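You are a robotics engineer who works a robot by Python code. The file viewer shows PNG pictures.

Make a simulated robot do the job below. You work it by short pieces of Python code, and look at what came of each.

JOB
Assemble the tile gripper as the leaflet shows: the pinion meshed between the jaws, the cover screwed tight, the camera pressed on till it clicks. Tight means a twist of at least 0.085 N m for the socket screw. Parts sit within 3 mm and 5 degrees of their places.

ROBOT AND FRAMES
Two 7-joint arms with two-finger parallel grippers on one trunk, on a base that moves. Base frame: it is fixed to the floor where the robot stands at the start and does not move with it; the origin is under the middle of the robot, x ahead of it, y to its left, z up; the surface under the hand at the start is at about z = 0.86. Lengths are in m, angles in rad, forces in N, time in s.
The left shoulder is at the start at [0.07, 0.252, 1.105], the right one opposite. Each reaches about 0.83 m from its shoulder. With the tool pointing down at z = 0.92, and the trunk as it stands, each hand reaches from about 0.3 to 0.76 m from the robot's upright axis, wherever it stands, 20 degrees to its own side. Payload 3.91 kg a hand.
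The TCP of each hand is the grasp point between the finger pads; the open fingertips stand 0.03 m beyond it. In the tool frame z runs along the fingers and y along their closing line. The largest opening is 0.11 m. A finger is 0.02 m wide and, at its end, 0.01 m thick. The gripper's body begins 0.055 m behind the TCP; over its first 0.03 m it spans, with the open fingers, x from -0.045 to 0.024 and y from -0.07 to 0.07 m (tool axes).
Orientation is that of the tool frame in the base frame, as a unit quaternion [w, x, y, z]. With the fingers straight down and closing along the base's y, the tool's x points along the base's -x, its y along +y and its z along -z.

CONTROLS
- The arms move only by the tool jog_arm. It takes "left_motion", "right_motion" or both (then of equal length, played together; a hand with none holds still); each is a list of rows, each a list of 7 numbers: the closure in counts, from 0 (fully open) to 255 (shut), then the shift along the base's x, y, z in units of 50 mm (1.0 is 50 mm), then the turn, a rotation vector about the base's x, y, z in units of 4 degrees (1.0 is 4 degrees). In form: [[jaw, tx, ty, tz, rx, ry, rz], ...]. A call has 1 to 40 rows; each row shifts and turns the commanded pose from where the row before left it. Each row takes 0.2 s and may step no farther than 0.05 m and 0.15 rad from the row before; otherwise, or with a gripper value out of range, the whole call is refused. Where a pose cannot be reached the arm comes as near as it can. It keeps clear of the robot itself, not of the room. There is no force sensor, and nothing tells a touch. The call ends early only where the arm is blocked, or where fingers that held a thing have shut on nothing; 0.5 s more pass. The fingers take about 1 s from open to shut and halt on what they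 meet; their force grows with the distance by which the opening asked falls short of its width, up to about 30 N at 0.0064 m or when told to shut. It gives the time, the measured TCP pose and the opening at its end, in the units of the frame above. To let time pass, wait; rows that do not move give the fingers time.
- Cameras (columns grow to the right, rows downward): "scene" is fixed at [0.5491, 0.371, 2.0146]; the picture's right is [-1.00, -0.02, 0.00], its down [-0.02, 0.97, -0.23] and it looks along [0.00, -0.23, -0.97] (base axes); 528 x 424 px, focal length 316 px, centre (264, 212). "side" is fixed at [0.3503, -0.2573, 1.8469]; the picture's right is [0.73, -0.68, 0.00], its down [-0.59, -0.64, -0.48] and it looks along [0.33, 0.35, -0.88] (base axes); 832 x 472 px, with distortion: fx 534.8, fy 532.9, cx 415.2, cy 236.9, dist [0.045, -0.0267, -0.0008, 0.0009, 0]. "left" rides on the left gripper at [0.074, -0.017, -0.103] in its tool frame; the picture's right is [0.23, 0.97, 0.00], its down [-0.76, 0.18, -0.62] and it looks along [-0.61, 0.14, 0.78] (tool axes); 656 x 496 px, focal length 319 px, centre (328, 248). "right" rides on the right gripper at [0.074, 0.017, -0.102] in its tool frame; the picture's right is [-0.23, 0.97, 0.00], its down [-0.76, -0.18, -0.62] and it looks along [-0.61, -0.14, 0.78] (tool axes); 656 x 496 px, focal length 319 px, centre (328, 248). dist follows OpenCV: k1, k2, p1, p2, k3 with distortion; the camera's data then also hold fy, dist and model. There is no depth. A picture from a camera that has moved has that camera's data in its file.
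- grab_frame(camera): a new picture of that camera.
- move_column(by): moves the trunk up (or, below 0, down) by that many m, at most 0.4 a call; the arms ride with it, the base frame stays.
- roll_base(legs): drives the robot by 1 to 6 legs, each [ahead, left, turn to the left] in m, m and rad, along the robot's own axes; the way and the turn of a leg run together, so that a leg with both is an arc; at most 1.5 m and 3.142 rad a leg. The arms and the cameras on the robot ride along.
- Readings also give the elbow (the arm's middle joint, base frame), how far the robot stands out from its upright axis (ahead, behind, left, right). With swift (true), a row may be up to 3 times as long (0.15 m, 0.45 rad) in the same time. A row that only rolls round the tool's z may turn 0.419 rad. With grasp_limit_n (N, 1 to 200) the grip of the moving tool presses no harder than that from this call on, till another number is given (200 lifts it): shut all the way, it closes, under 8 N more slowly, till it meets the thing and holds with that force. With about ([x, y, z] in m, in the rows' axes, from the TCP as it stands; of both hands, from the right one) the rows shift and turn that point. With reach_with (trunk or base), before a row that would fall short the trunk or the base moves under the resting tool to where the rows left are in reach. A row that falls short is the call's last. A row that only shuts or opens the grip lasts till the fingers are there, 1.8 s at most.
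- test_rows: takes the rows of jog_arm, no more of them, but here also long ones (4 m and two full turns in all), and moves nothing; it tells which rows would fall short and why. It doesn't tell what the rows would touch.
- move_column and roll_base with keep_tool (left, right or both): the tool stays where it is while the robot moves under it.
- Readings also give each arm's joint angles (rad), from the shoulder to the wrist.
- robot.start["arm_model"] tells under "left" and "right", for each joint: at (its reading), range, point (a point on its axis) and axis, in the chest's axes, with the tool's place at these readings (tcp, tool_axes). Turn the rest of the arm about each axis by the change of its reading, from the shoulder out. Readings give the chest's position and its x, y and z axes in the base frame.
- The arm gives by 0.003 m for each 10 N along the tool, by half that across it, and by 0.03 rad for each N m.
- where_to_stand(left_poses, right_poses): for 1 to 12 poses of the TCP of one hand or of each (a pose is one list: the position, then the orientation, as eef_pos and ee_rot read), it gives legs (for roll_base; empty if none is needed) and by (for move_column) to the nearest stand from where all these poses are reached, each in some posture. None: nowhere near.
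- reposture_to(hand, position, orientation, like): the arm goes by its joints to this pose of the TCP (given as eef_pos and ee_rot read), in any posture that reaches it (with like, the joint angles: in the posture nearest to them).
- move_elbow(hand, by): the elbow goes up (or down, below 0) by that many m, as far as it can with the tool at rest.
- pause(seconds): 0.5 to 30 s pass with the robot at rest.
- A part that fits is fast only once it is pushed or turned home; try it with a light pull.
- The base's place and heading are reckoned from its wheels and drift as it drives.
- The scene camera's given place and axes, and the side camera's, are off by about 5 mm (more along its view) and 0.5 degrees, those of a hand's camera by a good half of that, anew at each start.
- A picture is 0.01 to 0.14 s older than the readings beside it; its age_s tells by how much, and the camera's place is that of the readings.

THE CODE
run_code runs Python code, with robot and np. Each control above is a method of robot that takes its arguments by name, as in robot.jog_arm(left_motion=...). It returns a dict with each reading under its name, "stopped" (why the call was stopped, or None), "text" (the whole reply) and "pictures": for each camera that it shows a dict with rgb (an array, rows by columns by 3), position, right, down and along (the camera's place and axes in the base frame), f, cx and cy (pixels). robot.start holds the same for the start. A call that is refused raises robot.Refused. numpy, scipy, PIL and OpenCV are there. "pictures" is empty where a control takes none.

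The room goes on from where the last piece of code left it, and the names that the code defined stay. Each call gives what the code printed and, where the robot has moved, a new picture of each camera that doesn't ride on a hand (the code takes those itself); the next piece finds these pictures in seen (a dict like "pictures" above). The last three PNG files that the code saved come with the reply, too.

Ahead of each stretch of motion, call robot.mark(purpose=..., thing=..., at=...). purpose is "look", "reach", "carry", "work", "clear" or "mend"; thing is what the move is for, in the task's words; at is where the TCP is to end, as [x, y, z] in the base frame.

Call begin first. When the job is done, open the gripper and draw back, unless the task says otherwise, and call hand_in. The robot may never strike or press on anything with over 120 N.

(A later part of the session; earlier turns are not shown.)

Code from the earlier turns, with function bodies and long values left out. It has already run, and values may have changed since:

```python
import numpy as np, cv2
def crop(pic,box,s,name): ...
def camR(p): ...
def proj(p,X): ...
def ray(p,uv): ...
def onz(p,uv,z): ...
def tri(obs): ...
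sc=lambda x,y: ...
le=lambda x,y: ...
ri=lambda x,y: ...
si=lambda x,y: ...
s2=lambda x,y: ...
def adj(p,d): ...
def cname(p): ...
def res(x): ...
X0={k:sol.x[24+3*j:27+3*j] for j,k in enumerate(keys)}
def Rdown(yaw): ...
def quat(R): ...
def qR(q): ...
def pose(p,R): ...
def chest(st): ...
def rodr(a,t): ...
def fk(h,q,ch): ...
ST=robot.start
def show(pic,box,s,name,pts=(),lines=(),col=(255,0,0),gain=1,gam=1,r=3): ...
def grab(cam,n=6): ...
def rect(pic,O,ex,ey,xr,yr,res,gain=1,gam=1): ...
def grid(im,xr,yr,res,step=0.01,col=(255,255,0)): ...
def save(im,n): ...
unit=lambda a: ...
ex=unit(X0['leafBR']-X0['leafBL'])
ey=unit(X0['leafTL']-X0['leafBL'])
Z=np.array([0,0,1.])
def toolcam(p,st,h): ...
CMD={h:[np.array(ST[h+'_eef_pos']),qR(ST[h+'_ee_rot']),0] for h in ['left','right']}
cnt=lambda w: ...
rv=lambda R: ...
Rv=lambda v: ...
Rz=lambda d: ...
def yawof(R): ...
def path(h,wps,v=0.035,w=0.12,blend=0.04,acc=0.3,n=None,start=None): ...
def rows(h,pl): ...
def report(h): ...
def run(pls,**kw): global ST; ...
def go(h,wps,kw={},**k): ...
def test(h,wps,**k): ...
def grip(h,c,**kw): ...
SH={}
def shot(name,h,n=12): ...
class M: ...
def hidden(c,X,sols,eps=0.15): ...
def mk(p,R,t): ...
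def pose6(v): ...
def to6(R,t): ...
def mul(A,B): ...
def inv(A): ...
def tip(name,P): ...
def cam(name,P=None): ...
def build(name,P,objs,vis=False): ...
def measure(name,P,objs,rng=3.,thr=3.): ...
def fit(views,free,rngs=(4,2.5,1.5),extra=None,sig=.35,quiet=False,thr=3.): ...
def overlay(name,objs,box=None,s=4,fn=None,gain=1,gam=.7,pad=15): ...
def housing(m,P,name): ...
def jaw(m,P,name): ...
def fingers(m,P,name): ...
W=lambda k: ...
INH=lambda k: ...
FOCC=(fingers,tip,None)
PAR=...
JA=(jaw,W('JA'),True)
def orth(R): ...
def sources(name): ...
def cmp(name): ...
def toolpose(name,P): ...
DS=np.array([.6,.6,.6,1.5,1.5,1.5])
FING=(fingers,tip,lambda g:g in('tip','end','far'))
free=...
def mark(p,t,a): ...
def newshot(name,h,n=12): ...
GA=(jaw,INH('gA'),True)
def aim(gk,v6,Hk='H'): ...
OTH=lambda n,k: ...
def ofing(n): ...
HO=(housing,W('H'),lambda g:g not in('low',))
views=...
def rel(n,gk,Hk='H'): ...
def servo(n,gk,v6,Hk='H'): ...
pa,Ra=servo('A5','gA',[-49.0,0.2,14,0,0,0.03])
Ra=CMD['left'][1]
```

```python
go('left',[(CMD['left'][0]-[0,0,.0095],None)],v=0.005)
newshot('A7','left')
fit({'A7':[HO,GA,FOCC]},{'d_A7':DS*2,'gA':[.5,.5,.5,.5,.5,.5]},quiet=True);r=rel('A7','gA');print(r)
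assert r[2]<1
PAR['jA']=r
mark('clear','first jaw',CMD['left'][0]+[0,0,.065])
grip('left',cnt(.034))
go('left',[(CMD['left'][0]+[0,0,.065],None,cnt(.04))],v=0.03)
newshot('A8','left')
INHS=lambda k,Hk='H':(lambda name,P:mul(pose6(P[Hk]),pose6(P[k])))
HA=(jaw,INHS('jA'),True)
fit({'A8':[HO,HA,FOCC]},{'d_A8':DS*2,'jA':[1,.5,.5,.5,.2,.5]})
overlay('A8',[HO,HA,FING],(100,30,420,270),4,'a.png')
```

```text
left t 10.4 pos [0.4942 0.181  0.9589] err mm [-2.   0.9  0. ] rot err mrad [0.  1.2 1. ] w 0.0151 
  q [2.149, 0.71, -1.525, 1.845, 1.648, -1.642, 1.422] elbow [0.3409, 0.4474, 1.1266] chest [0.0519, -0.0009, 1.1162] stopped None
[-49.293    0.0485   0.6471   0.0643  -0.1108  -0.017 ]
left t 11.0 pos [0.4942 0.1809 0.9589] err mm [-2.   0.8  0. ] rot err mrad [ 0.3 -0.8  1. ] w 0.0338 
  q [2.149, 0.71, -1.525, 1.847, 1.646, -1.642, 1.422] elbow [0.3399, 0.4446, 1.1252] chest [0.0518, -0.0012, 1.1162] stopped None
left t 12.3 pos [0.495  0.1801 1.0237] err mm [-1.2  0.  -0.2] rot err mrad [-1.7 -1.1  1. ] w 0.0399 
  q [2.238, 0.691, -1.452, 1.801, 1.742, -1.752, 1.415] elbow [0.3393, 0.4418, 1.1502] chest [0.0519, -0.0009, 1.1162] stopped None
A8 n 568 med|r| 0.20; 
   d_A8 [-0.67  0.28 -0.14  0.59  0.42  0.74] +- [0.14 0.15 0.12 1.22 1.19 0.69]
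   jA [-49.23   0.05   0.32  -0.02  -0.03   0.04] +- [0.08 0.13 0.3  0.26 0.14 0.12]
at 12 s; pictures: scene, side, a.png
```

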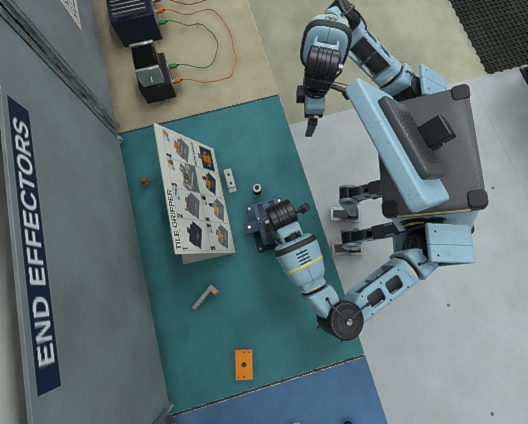

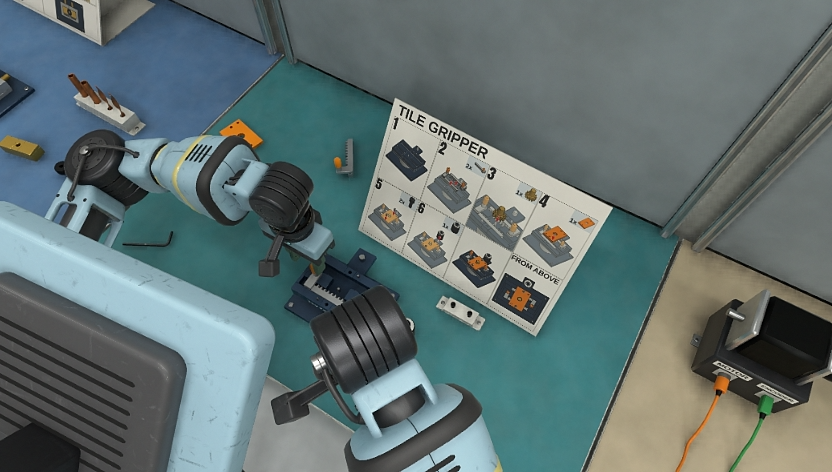

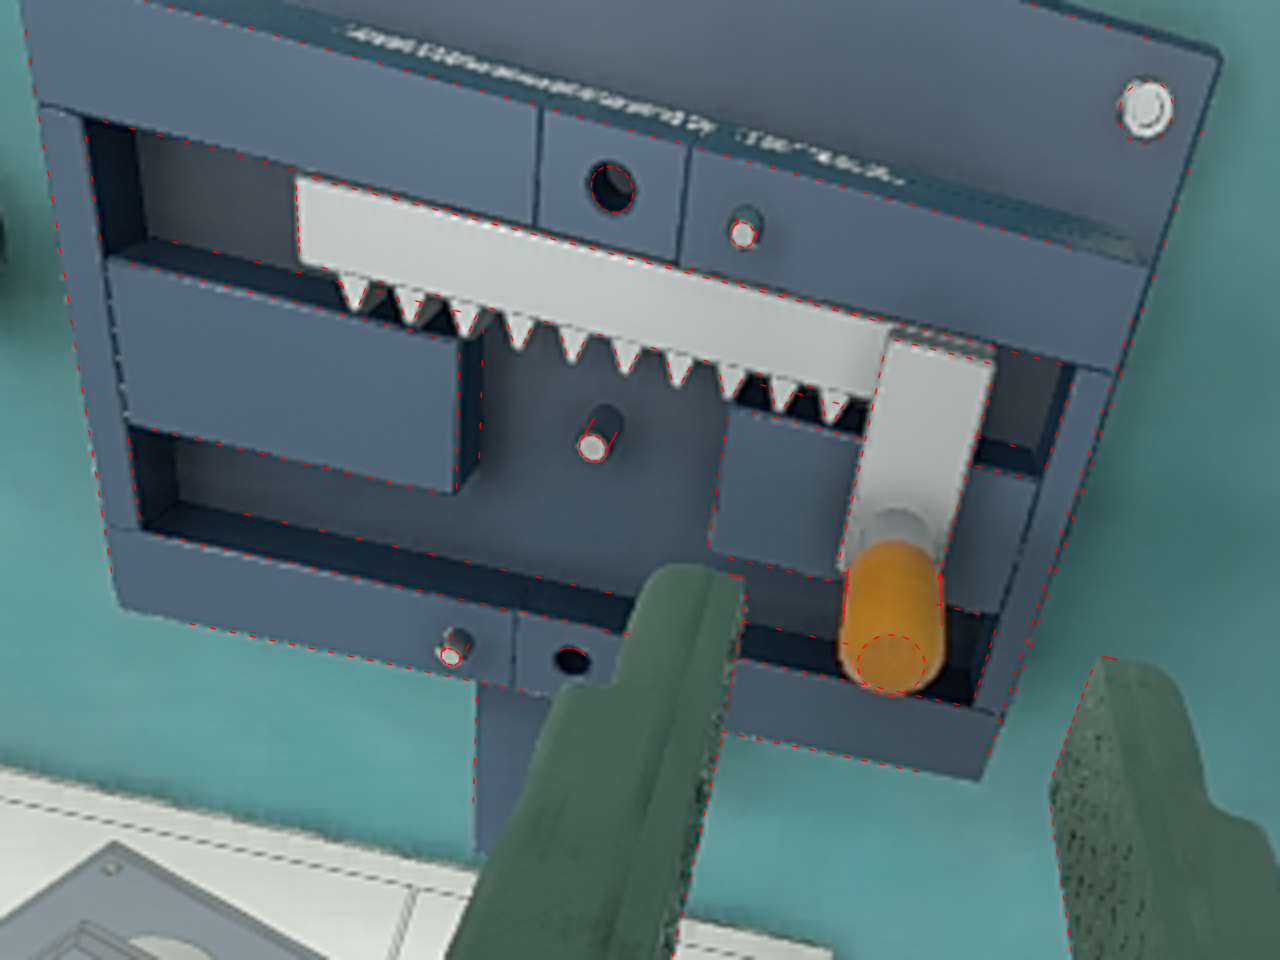

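```python
PAR['JB']=np.array([706.5,380.5,872.3,0,0,52.]);JB=(jaw,W('JB'),True)
fit({'0side':[JB],'0scene':[JB]},{'JB':[4,4,0,0,0,3]},(3,2,1.5))
def baseT(st):
    x,y,a=st['robot x, y, heading'];return Rv([0,0,a]),np.array([x,y,0])
def roll(legs):
    global ST
    b0=baseT(ST);ST=robot.roll_base(legs=legs);D=mul(baseT(ST),inv(b0))
    for h in CMD: CMD[h][0]=D[0]@CMD[h][0]+D[1];CMD[h][1]=D[0]@CMD[h][1];report(h)
    print(ST['robot x, y, heading'],ST['stands out'])
th=np.radians(16.2);U=np.array([np.cos(th),np.sin(th),0]);V=np.array([-np.sin(th),np.cos(th),0])
B=lambda u,v,z:u*U+v*V+z*Z
toB=lambda p:np.array(p)@np.array([U,V,Z]).T
RJ,tJ=pose6(PAR['JB']);gB=tJ+RJ@np.array([0,-.008,.032]);RB=Rdown(PAR['JB'][5]-90)
mark('reach','second jaw',gB)
roll([[0.08,0,0]])
wp=[(B(.67,.15,1.01),Rdown(-15)),(gB+[0,0,.062],RB)]
test('left',wp)
```

```text
0side n 166 med|r| 0.26; 0scene n 158 med|r| 0.24; 
   JB [704.92 377.54 872.3    0.     0.    51.42] +- [0.18 0.22 0.26]

left t 13.7 pos [0.5741 0.1808 1.0219] err mm [ 1.9  4.1 -2. ] rot err mrad [-2.   0.9  3. ] w 0.0399 
  q [2.238, 0.691, -1.452, 1.801, 1.74, -1.752, 1.415] elbow [0.4207, 0.4406, 1.1538] chest [0.1307, 0.0002, 1.1147] stopped None
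right t 13.7 pos [ 0.495  -0.1209  1.2216] err mm [ 4.3  3.8 -1.9] rot err mrad [-0.  0.  2.] w 0.1099 
  q [2.611, 0.483, -1.299, 1.646, -1.014, 2.007, -1.785] elbow [0.412, -0.3827, 1.2677] chest [0.1307, 0.0002, 1.1147] stopped None
[0.0773, -0.0018, -0.001] [0.546, 0.3, 0.509, 0.453]
every row is in reach
at 14 s; pictures: scene, side
```

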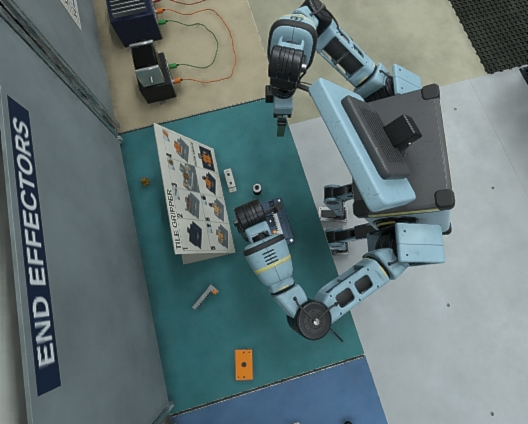

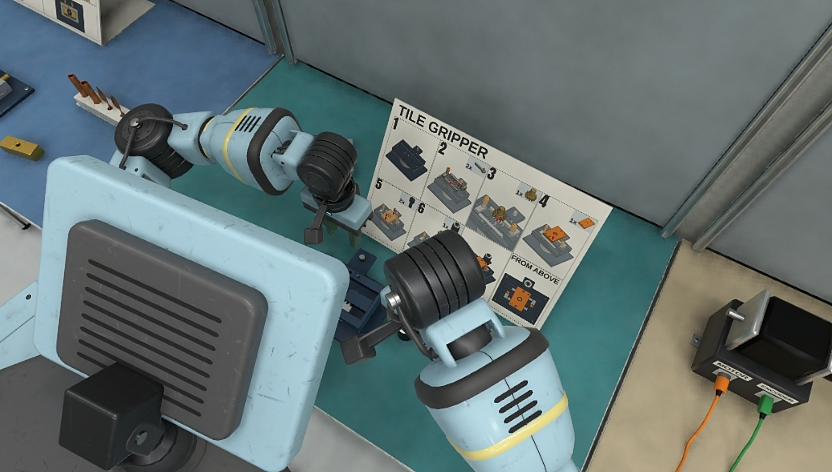

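```python
def resync():
    for h in CMD:
        f=fk(h,ST[h+'_joint angles'],chest(ST))
        CMD[h][0]=(np.array(ST[h+'_eef_pos'])+f[0])/2;CMD[h][1]=orth(qR(ST[h+'_ee_rot'])+f[1])
def roll(legs):
    global ST
    ST=robot.roll_base(legs=legs);resync()
    for h in CMD: report(h)
    print(ST['robot x, y, heading'],ST['stands out'])
resync()
newshot('B0','left');newshot('B0r','right')
PAR['H2']=PAR['H'].copy()
nolow=lambda g:g!='low'
HO2=(housing,W('H2'),nolow);HA2=(jaw,INHS('jA','H2'),True)
fit({'B0':[HO2,HA2,FOCC],'B0r':[HO2,HA2,FOCC,ofing('B0')]},{'H2':[3,3,.3,0,0,.5],'d_B0':DS,'d_B0r':DS},(5,3,2,1.5));print(PAR['H'])
overlay('B0r',[HO2,HA2,FOCC],(300,0,656,300),4,'b.png')
gB=gB+(PAR['H2']-PAR['H'])[:3]/1e3
go('left',[(B(.67,.15,1.01),Rdown(-15)),(gB+[0,0,.062],RB)])
newshot('B1','left')
overlay('B1',[JB,FING],(0,0,656,400),2,'a.png')
```

```text
B0 n 310 med|r| 0.35; B0r n 498 med|r| 0.17; 
   H2 [515.26 134.71 927.5    0.     0.   -73.79] +- [0.47 0.46 0.26 0.07]
   d_B0 [ 0.15  0.13 -0.32 -0.2  -0.05  0.31] +- [0.47 0.45 0.29 1.09 1.07 1.16]
   d_B0r [-0.12 -0.15  0.15  0.01  0.06 -0.15] +- [0.48 0.46 0.43 1.03 1.13 1.09]

[515.8701 134.3372 927.4551   0.       0.     -73.805 ]
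left t 16.4 pos [0.7099 0.3723 0.9666] err mm [-0.7 -0.6  0.3] rot err mrad [ 1.9 -0.7  2.7] w 0.0399 
  q [2.138, 0.742, -1.496, 1.11, 1.555, -1.689, -0.3] elbow [0.4143, 0.4535, 1.1226] chest [0.1312, 0.0002, 1.1146] stopped None
at 16 s; pictures: scene, side, b.png, a.png
```

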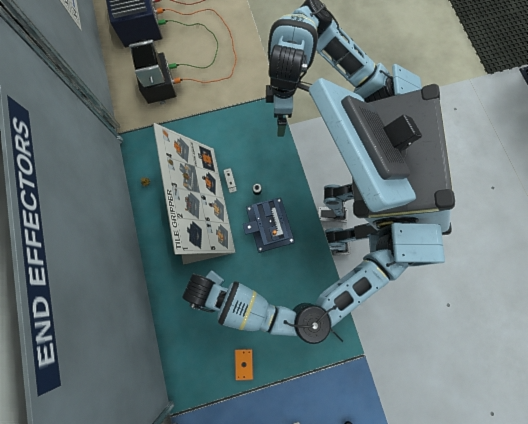

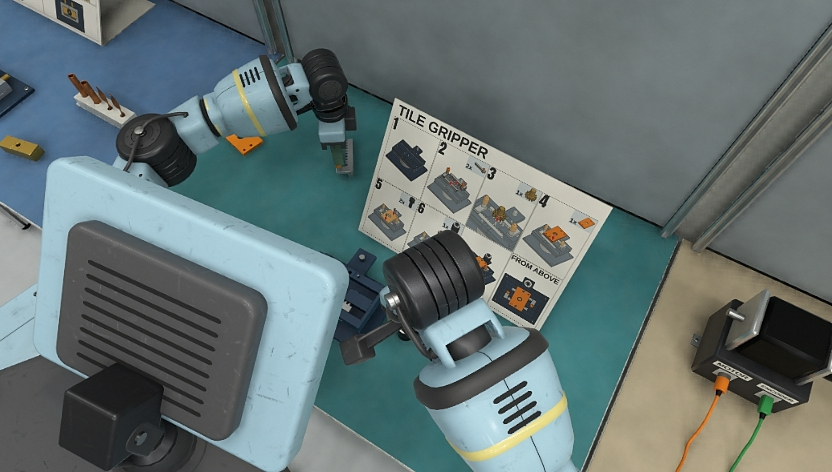

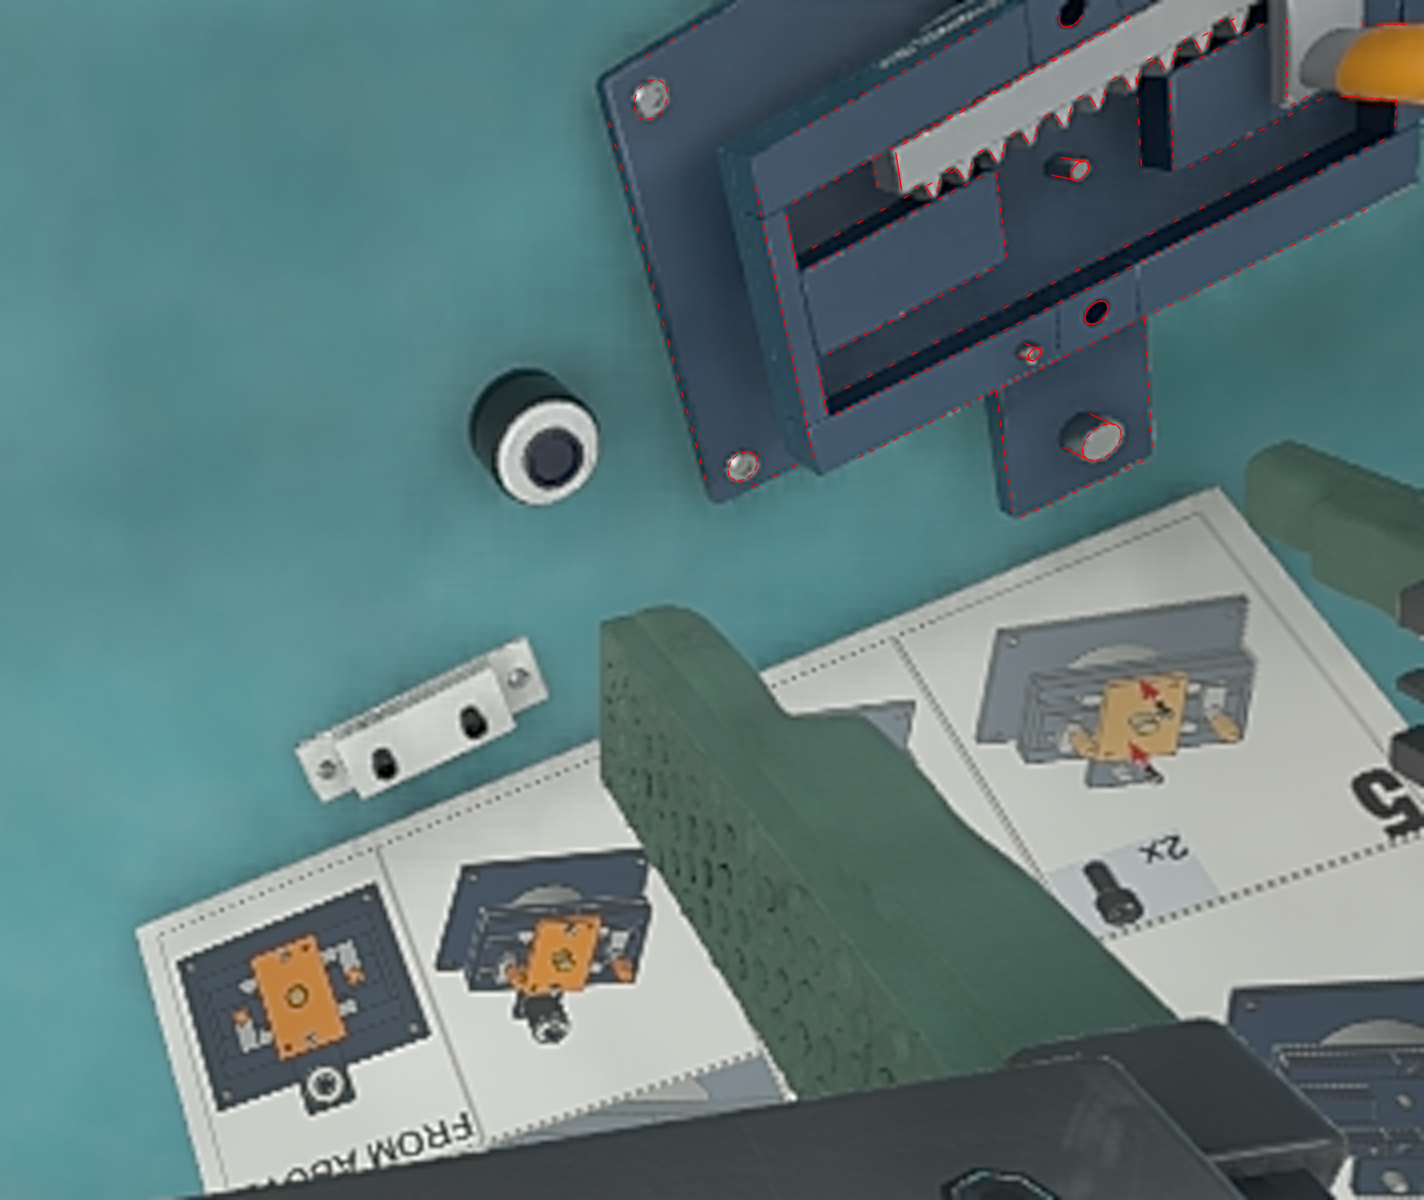

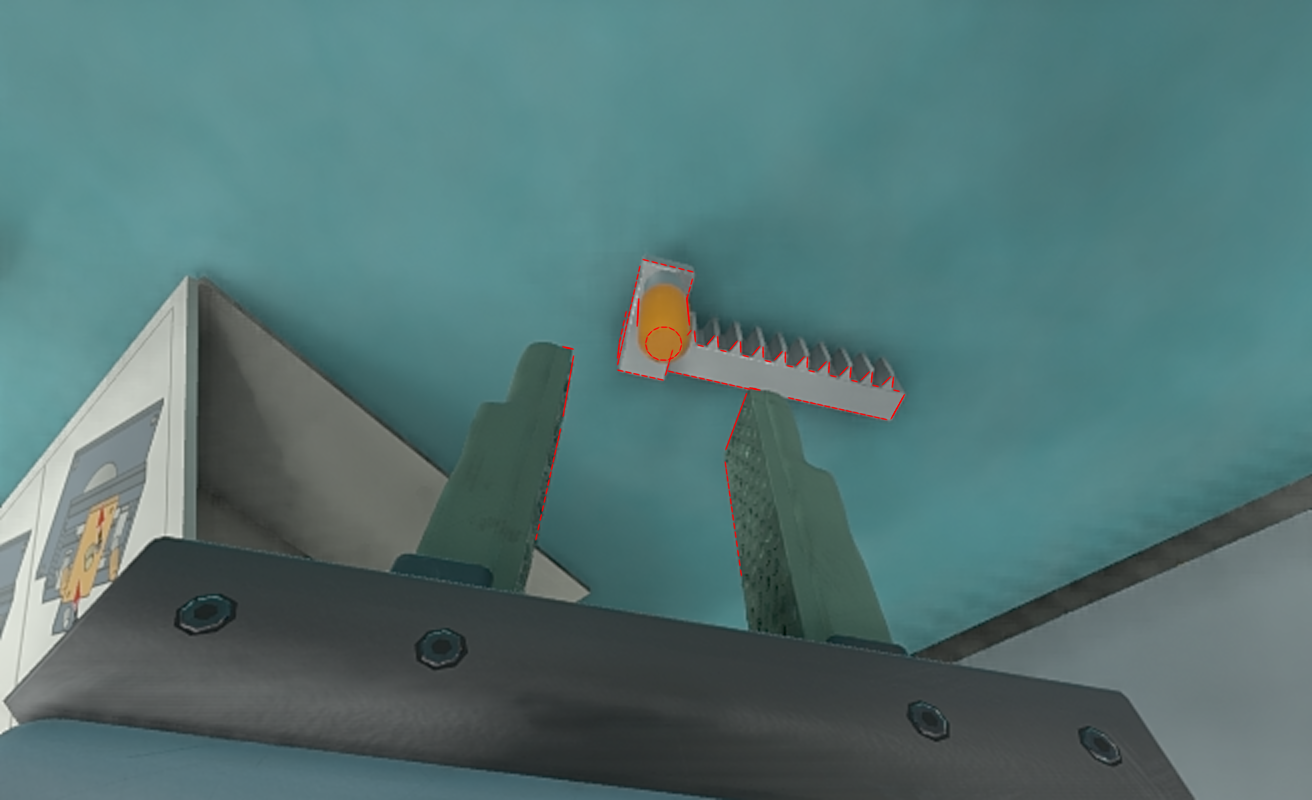

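```python
fit({'B1':[JB,FOCC]},{'JB':[3,3,1,0,0,2]})
c=cam('B1')
for uv in [(1312,475),(935,650),(1312,508),(965,657),(588,594),(190,277)]: print(toB(onz(c,np.array(uv)/2,.859)))
save(rect(cam('B0r'),X0['leafBR'],ex,ey,(-.115,0),(0,.115),.0001),'b.png')
RJ,tJ=pose6(PAR['JB']);gB=tJ+RJ@np.array([0,-.008,.0318]);RB=Rdown(PAR['JB'][5]-90)
off=CMD['left'][0]-toolpose('B1',PAR)[1];print(off)
go('left',[(gB+off+[0,0,0.04],RB),(gB+off,RB)],v=0.02)
newshot('B2','left')
fit({'B2':[JB,FOCC]},{'d_B2':DS*2})
PAR['gB']=to6(*mul(inv(tip('B2',PAR)),pose6(PAR['JB'])));print(PAR['gB'])
overlay('B2',[JB,FING],(200,100,600,350),3,'a.png')
```

```text
B1 n 146 med|r| 0.15; 
   JB [705.45 377.72 872.06   0.     0.    51.39] +- [0.15 0.08 0.27 0.1 ]

[1.0206 0.3103 0.859 ]
[1.0245 0.1435 0.859 ]
[1.041  0.3072 0.859 ]
[1.0401 0.1527 0.859 ]
[0.8768 0.0378 0.859 ]
[0.683  0.0459 0.859 ]
[ 0.0005  0.0005 -0.0007]
left t 17.9 pos [0.7137 0.3734 0.905 ] err mm [1.5 0.1 1.9] rot err mrad [ 3.8 -1.3  5.6] w 0.0399 
  q [2.025, 0.74, -1.494, 1.107, 1.513, -1.585, -0.302] elbow [0.416, 0.4539, 1.0932] chest [0.1312, 0.0001, 1.1146] stopped None
B2 n 116 med|r| 0.24; 
   d_B2 [ 0.08 -0.45 -0.57 -0.61 -0.79 -0.68] +- [0.15 0.08 0.22 2.02 1.6  1.57]

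[-9.5611 -0.565  -1.6942  0.0196  0.1324 89.6966]
at 18 s; pictures: scene, side, b.png, a.png
```

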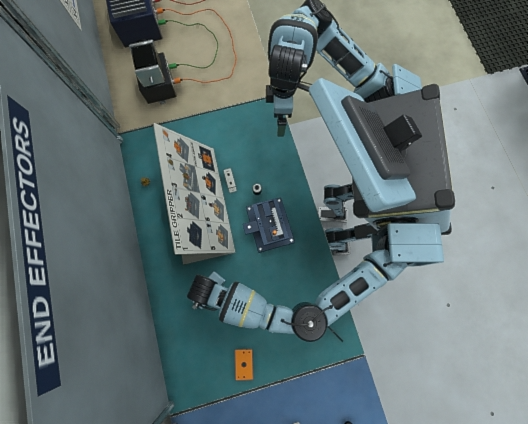

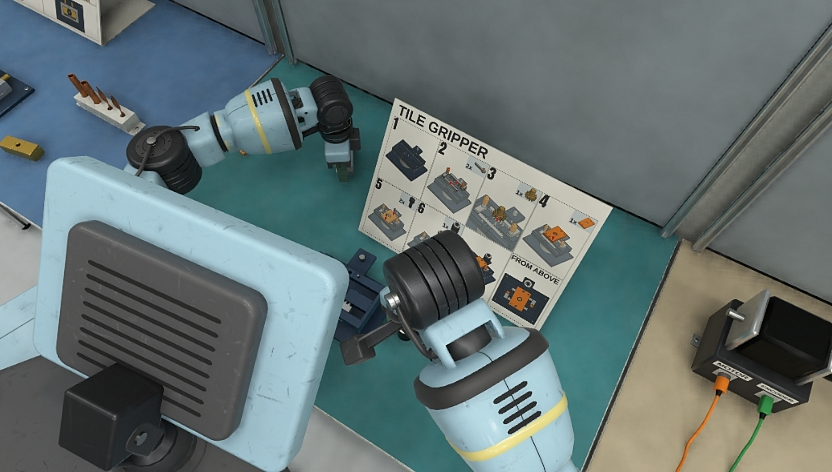

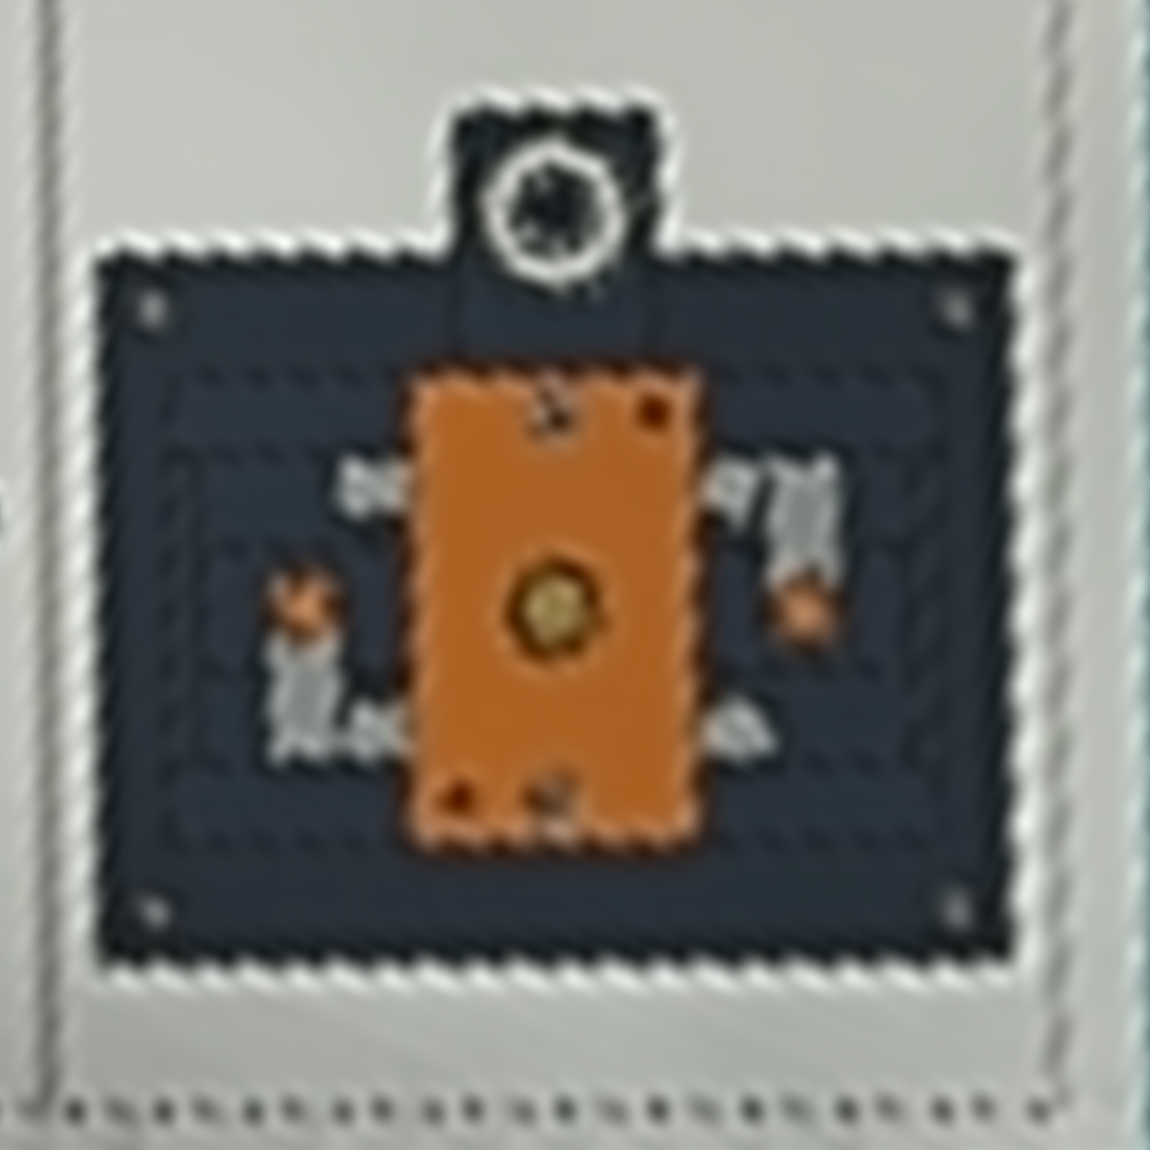

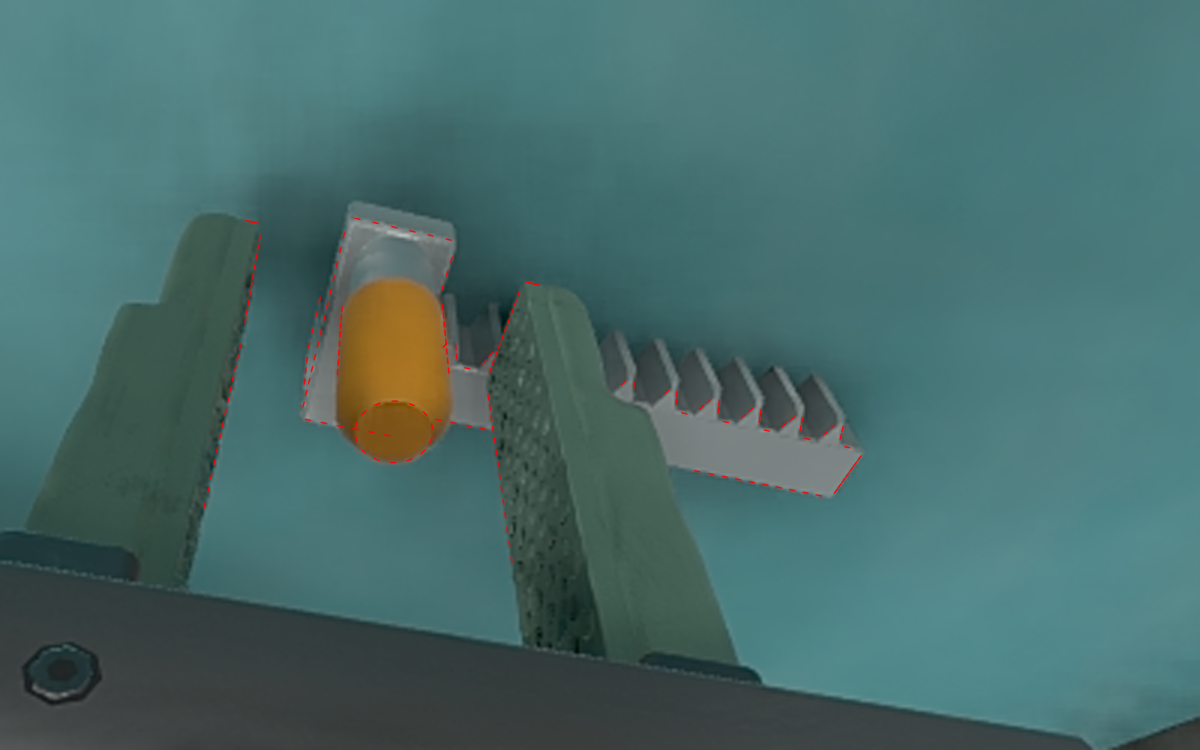

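```python
grip('left',255)
newshot('B3','left');PAR['gB'][1]=-.1;PAR['gB'][5]=90.1
GB=(jaw,INH('gB'),True)
fit({'B3':[GB,FOCC]},{'gB':[.5,.5,.3,.3,.3,.5]})
assert 0.011<ST['left_gripper_width']<0.018
p,R=aim('gB',[49.3,0,18,0,0,180],'H2')
mark('carry','second jaw',p-[0,0,.018])
p0=CMD['left'][0]
go('left',[(p0+[0,0,.07],None),(B(.64,.13,1.04),Rdown(-8)),(np.r_[p[:2],1.04],R),(p,R)],blend=0.035)
newshot('B4','left');newshot('B4r','right')
GBr=(jaw,OTH('B4','gB'),True)
fit({'B4':[HO2,HA2,GB,FOCC],'B4r':[HO2,HA2,GBr,FOCC,ofing('B4')]},{'d_B4':DS*2,'d_B4r':DS*2,'gB':[.5,.5,.5,.5,.5,.5]});print(rel('B4','gB','H2'))
overlay('B4',[HO2,HA2,GB,FING],(200,50,656,350),3,'a.png')
overlay('B4r',[HO2,HA2,GBr,FOCC,ofing('B4')],(430,0,656,200),5,'b.png')
```

```text
left t 18.7 pos [0.7137 0.3734 0.9052] err mm [1.5 0.1 2.1] rot err mrad [ 3.8 -1.3 -3.2] w 0.0155 
  q [2.025, 0.74, -1.494, 1.107, 1.511, -1.585, -0.311] elbow [0.416, 0.4539, 1.0932] chest [0.1311, 0.0001, 1.1146] stopped None
B3 n 105 med|r| 0.24; 
   gB [-9.71 -0.17 -1.72  0.1   0.21 90.16] +- [0.17 0.09 0.22 0.16 0.09 0.12]

left t 22.6 pos [0.5399 0.0909 0.9776] err mm [1.6 0.8 0.4] rot err mrad [-2.   0.9  0.9] w 0.0155 
  q [2.18, 0.499, -1.499, 1.874, 1.688, -1.66, 1.665] elbow [0.4554, 0.3828, 1.1365] chest [0.1311, 0.0001, 1.1163] stopped None
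B4 n 565 med|r| 0.26; B4r n 316 med|r| 0.20; 
   d_B4 [-0.96 -0.14  0.25 -3.15 -0.95 -0.73] +- [0.06 0.07 0.09 0.89 0.81 0.58]
   d_B4r [-0.26  0.28 -0.08  0.26  0.1   1.63] +- [0.63 0.49 0.59 1.55 1.73 1.24]
   gB [-9.67 -0.17 -1.72  0.18  0.13 90.08] +- [0.17 0.1  0.24 0.17 0.11 0.11]

[ 49.5549   1.0081  18.7973   0.1134   0.2082 179.933 ]
at 23 s; pictures: scene, side, a.png, b.png
```

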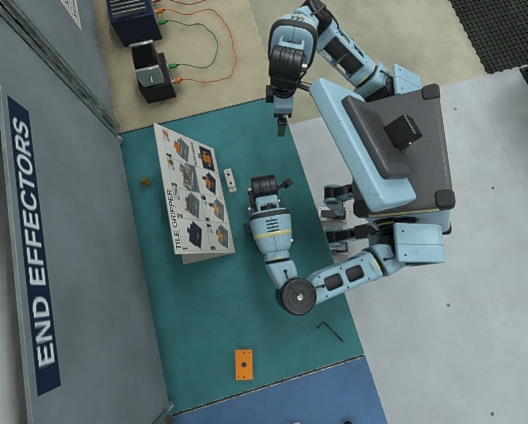

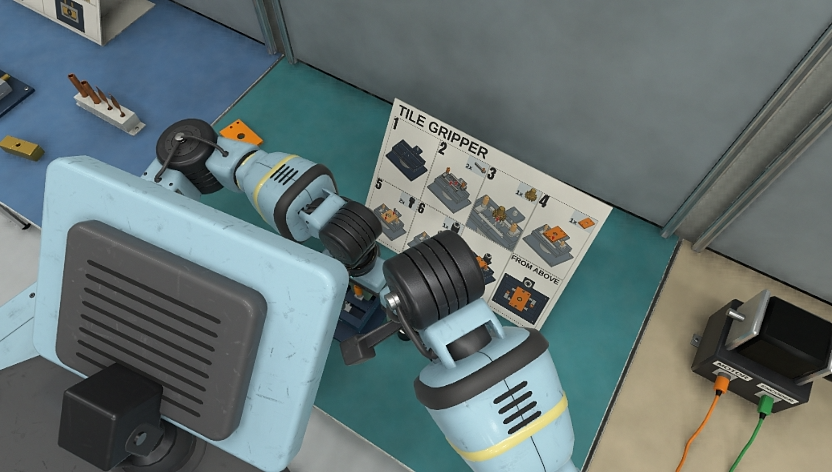

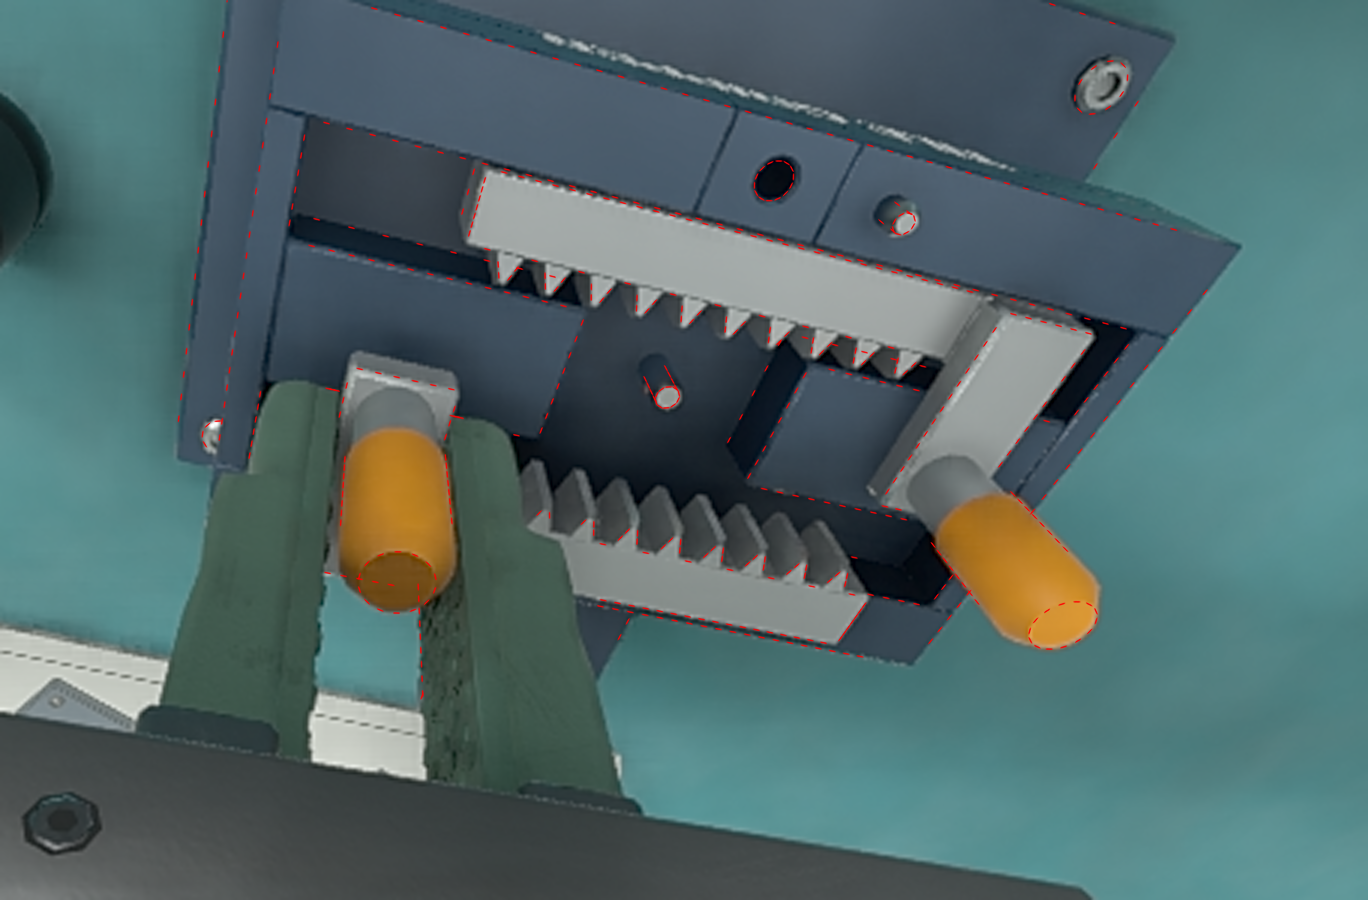

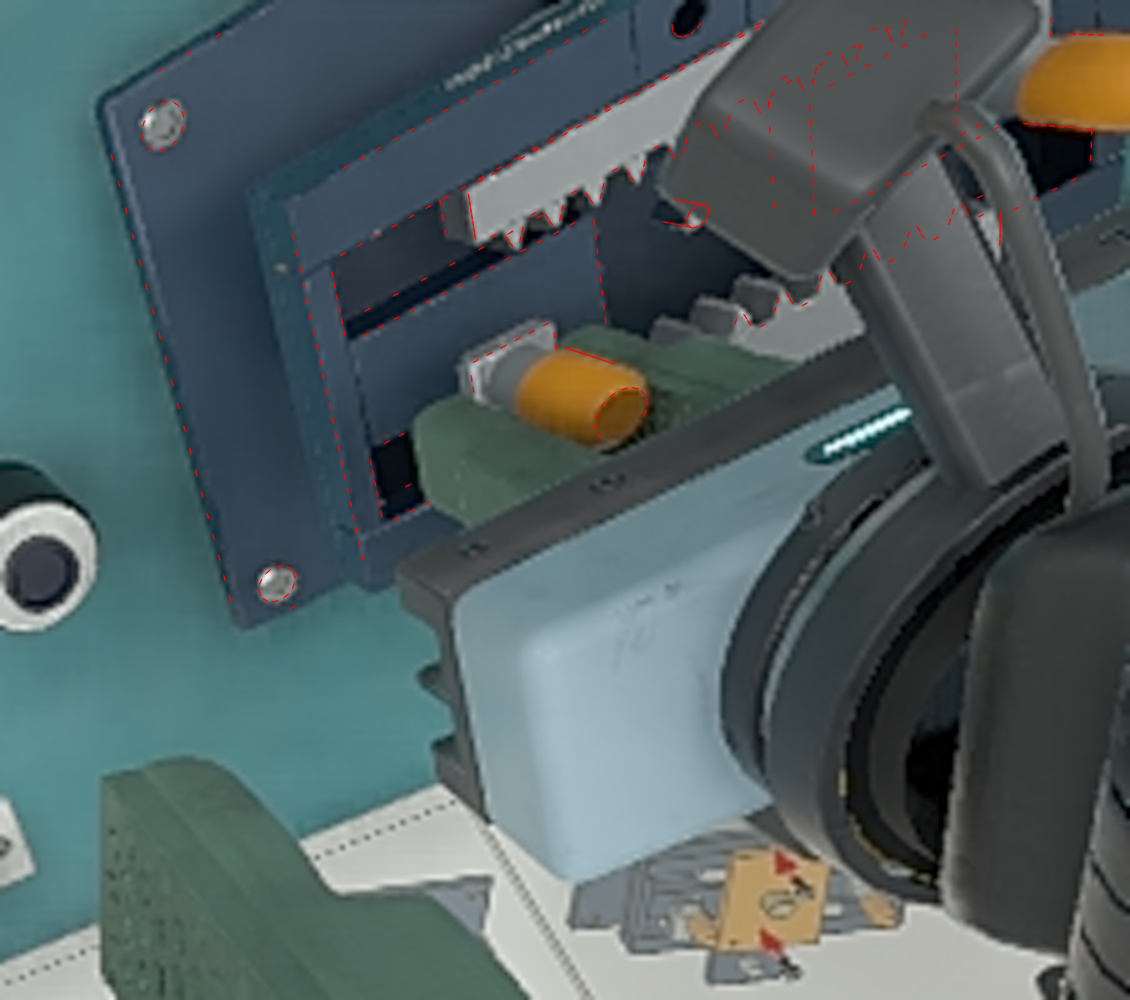

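```python
pa,_=servo('B4','gB',[49.25,-0.05,15,0.11,0.2,179.93],'H2')
go('left',[(pa,None)],v=0.006)
newshot('B5','left')
fit({'B5':[HO2,HA2,GB,FOCC]},{'d_B5':DS*2,'gB':[.1,.1,.1,.1,.1,.1]},quiet=True);r=rel('B5','gB','H2');print(r)
if abs(r[1]+.05)<.45 and abs((r[5]%360)-180)<.25:
    pa,_=servo('B5','gB',[49.25,-0.05,14.2,r[3],r[4],r[5]],'H2')
    go('left',[(pa,None),(pa-[0,0,.005],None)],v=0.003,blend=0)
    newshot('B6','left')
    fit({'B6':[HO2,HA2,GB,FOCC]},{'d_B6':DS*2,'gB':[.5,.5,.5,.5,.5,.5]});print(rel('B6','gB','H2'))
    overlay('B6',[HO2,HA2,GB,FING],(200,50,656,350),3,'a.png')
```

```text
left t 23.4 pos [0.5387 0.0904 0.9736] err mm [1.5 0.3 0.2] rot err mrad [-2.   0.9  0.9] w 0.0155 
  q [2.173, 0.501, -1.503, 1.881, 1.681, -1.655, 1.67] elbow [0.4518, 0.385, 1.1336] chest [0.1311, 0.0001, 1.1163] stopped None
[ 49.2117  -0.3865  14.6429   0.1077   0.2203 179.9331]
left t 24.7 pos [0.5387 0.0893 0.9675] err mm [ 1.2 -0.8 -0.5] rot err mrad [-2.   0.9  0.9] w 0.0155 
  q [2.164, 0.499, -1.508, 1.883, 1.67, -1.648, 1.67] elbow [0.4536, 0.388, 1.1312] chest [0.1311, 0.0002, 1.1163] stopped None
B6 n 574 med|r| 0.28; 
   d_B6 [-0.67  0.4   0.55 -3.18 -1.82 -0.3 ] +- [0.05 0.06 0.09 0.9  0.75 0.55]
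   gB [-9.73 -0.17 -1.67  0.18  0.15 90.07] +- [0.19 0.11 0.28 0.19 0.12 0.12]

[ 49.7516  -0.2811   9.9309   0.1262   0.2751 179.9031]
at 25 s; pictures: scene, side, a.png
```

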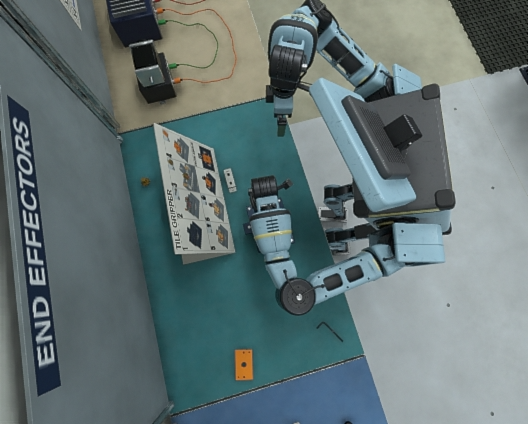

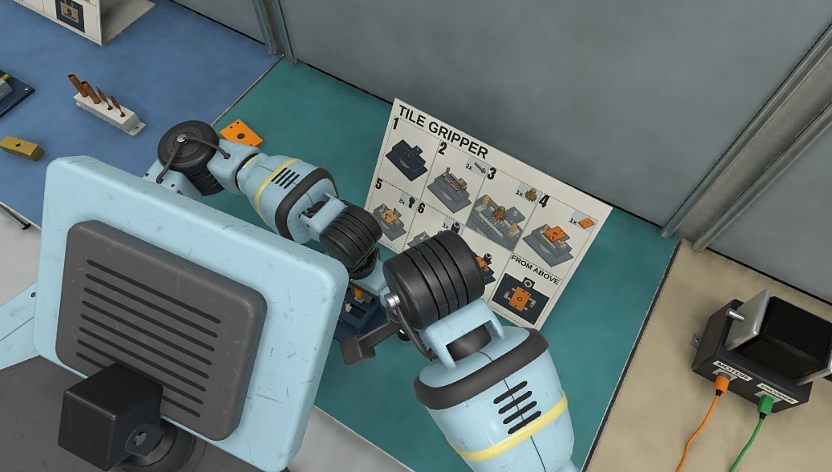

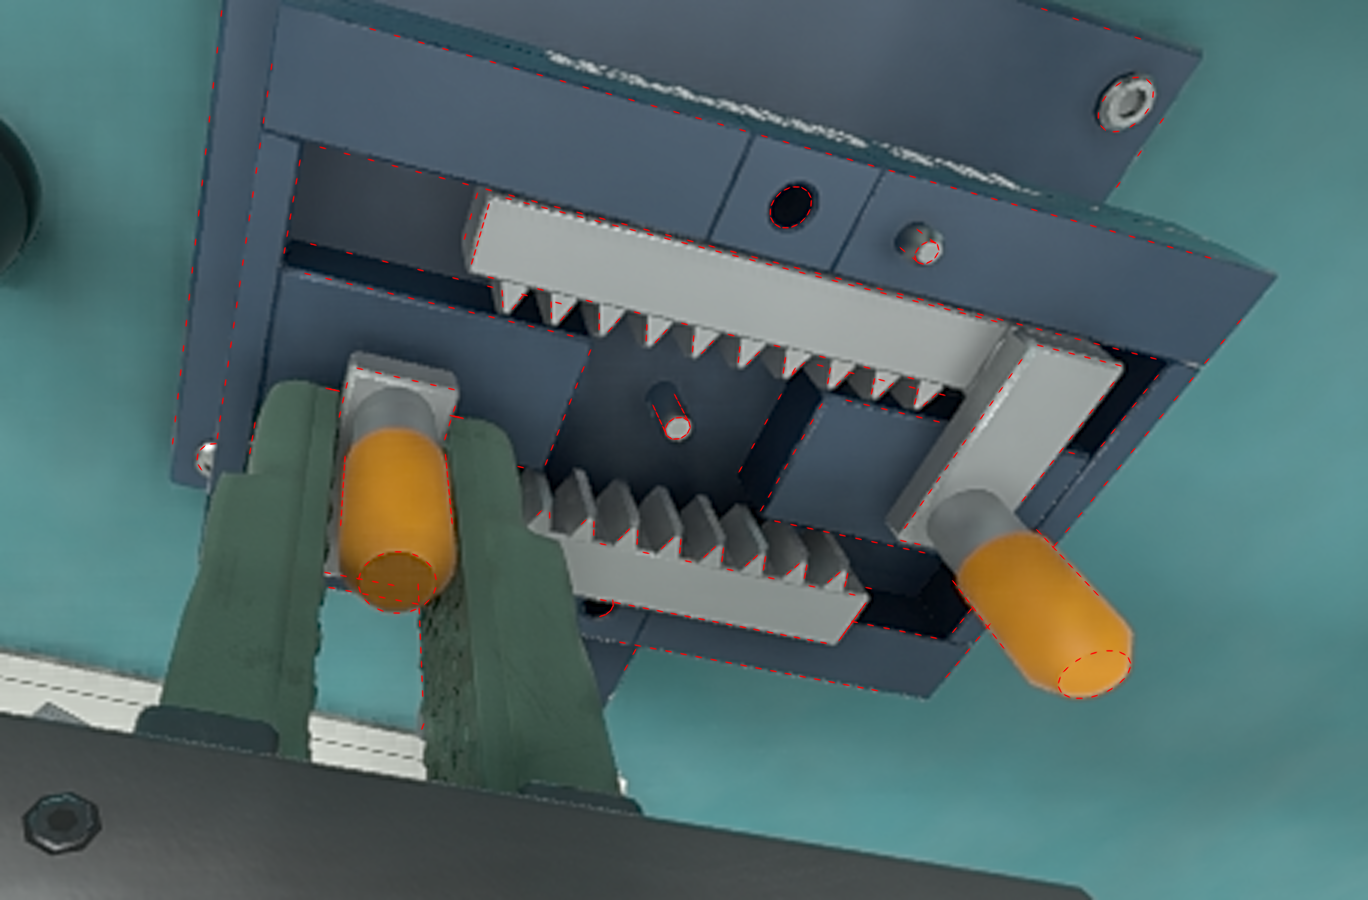

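```python
r=rel('B6','gB','H2');pa,_=servo('B6','gB',[49.3,-0.1,0.1,r[3],r[4],r[5]],'H2')
go('left',[(pa,None)],v=0.005)
newshot('B7','left')
fit({'B7':[HO2,HA2,GB,FOCC]},{'d_B7':DS*2,'gB':[.5,.5,.5,.5,.5,.5]},quiet=True);r=rel('B7','gB','H2');print(r)
assert r[2]<1.2
PAR['jB']=r
mark('clear','second jaw',CMD['left'][0]+[0,0,.07])
grip('left',cnt(.034))
go('left',[(CMD['left'][0]+[0,0,.07],None,cnt(.05))],v=0.03)
newshot('B8','left')
HB2=(jaw,INHS('jB','H2'),True)
fit({'B8':[HO2,HA2,HB2,FOCC]},{'d_B8':DS*2,'jA':[1,.5,.5,.5,.2,.5],'jB':[1,.5,.5,.5,.2,.5]})
overlay('B8',[HO2,HA2,HB2,FING],(250,50,570,290),4,'a.png')
```

```text
left t 26.2 pos [0.5399 0.0907 0.9597] err mm [2.3 0.1 1.5] rot err mrad [-2.   0.9  2.9] w 0.0155 
  q [2.162, 0.506, -1.532, 1.89, 1.662, -1.623, 1.67] elbow [0.4543, 0.3847, 1.129] chest [0.131, 0.0, 1.1164] stopped None
[  48.3239   -0.1716    0.6254    0.2415    0.1343 -179.9928]
left t 26.7 pos [0.5397 0.0912 0.9596] err mm [2.1 0.6 1.4] rot err mrad [-2.   0.9  2.9] w 0.0341 
  q [2.162, 0.508, -1.532, 1.892, 1.662, -1.623, 1.67] elbow [0.4543, 0.3847, 1.129] chest [0.1309, 0.0003, 1.1164] stopped None
left t 28.3 pos [0.5378 0.0908 1.0291] err mm [0.2 0.2 0.9] rot err mrad [-2.   0.9  0.9] w 0.051 
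  q [2.258, 0.489, -1.442, 1.84, 1.778, -1.733, 1.66] elbow [0.4541, 0.3832, 1.163] chest [0.1311, 0.0001, 1.1163] stopped None
B8 n 750 med|r| 0.21; 
   d_B8 [-0.71  0.1  -0.19 -3.04 -1.1  -1.09] +- [0.12 0.15 0.12 1.17 0.97 0.66]
   jA [-49.21   0.06   0.29   0.11  -0.01   0.08] +- [0.12 0.12 0.24 0.25 0.17 0.11]
   jB [  48.3    -0.18    0.74    0.37    0.17 -179.96] +- [0.1  0.16 0.31 0.19 0.11 0.12]
at 28 s; pictures: scene, side, a.png
```

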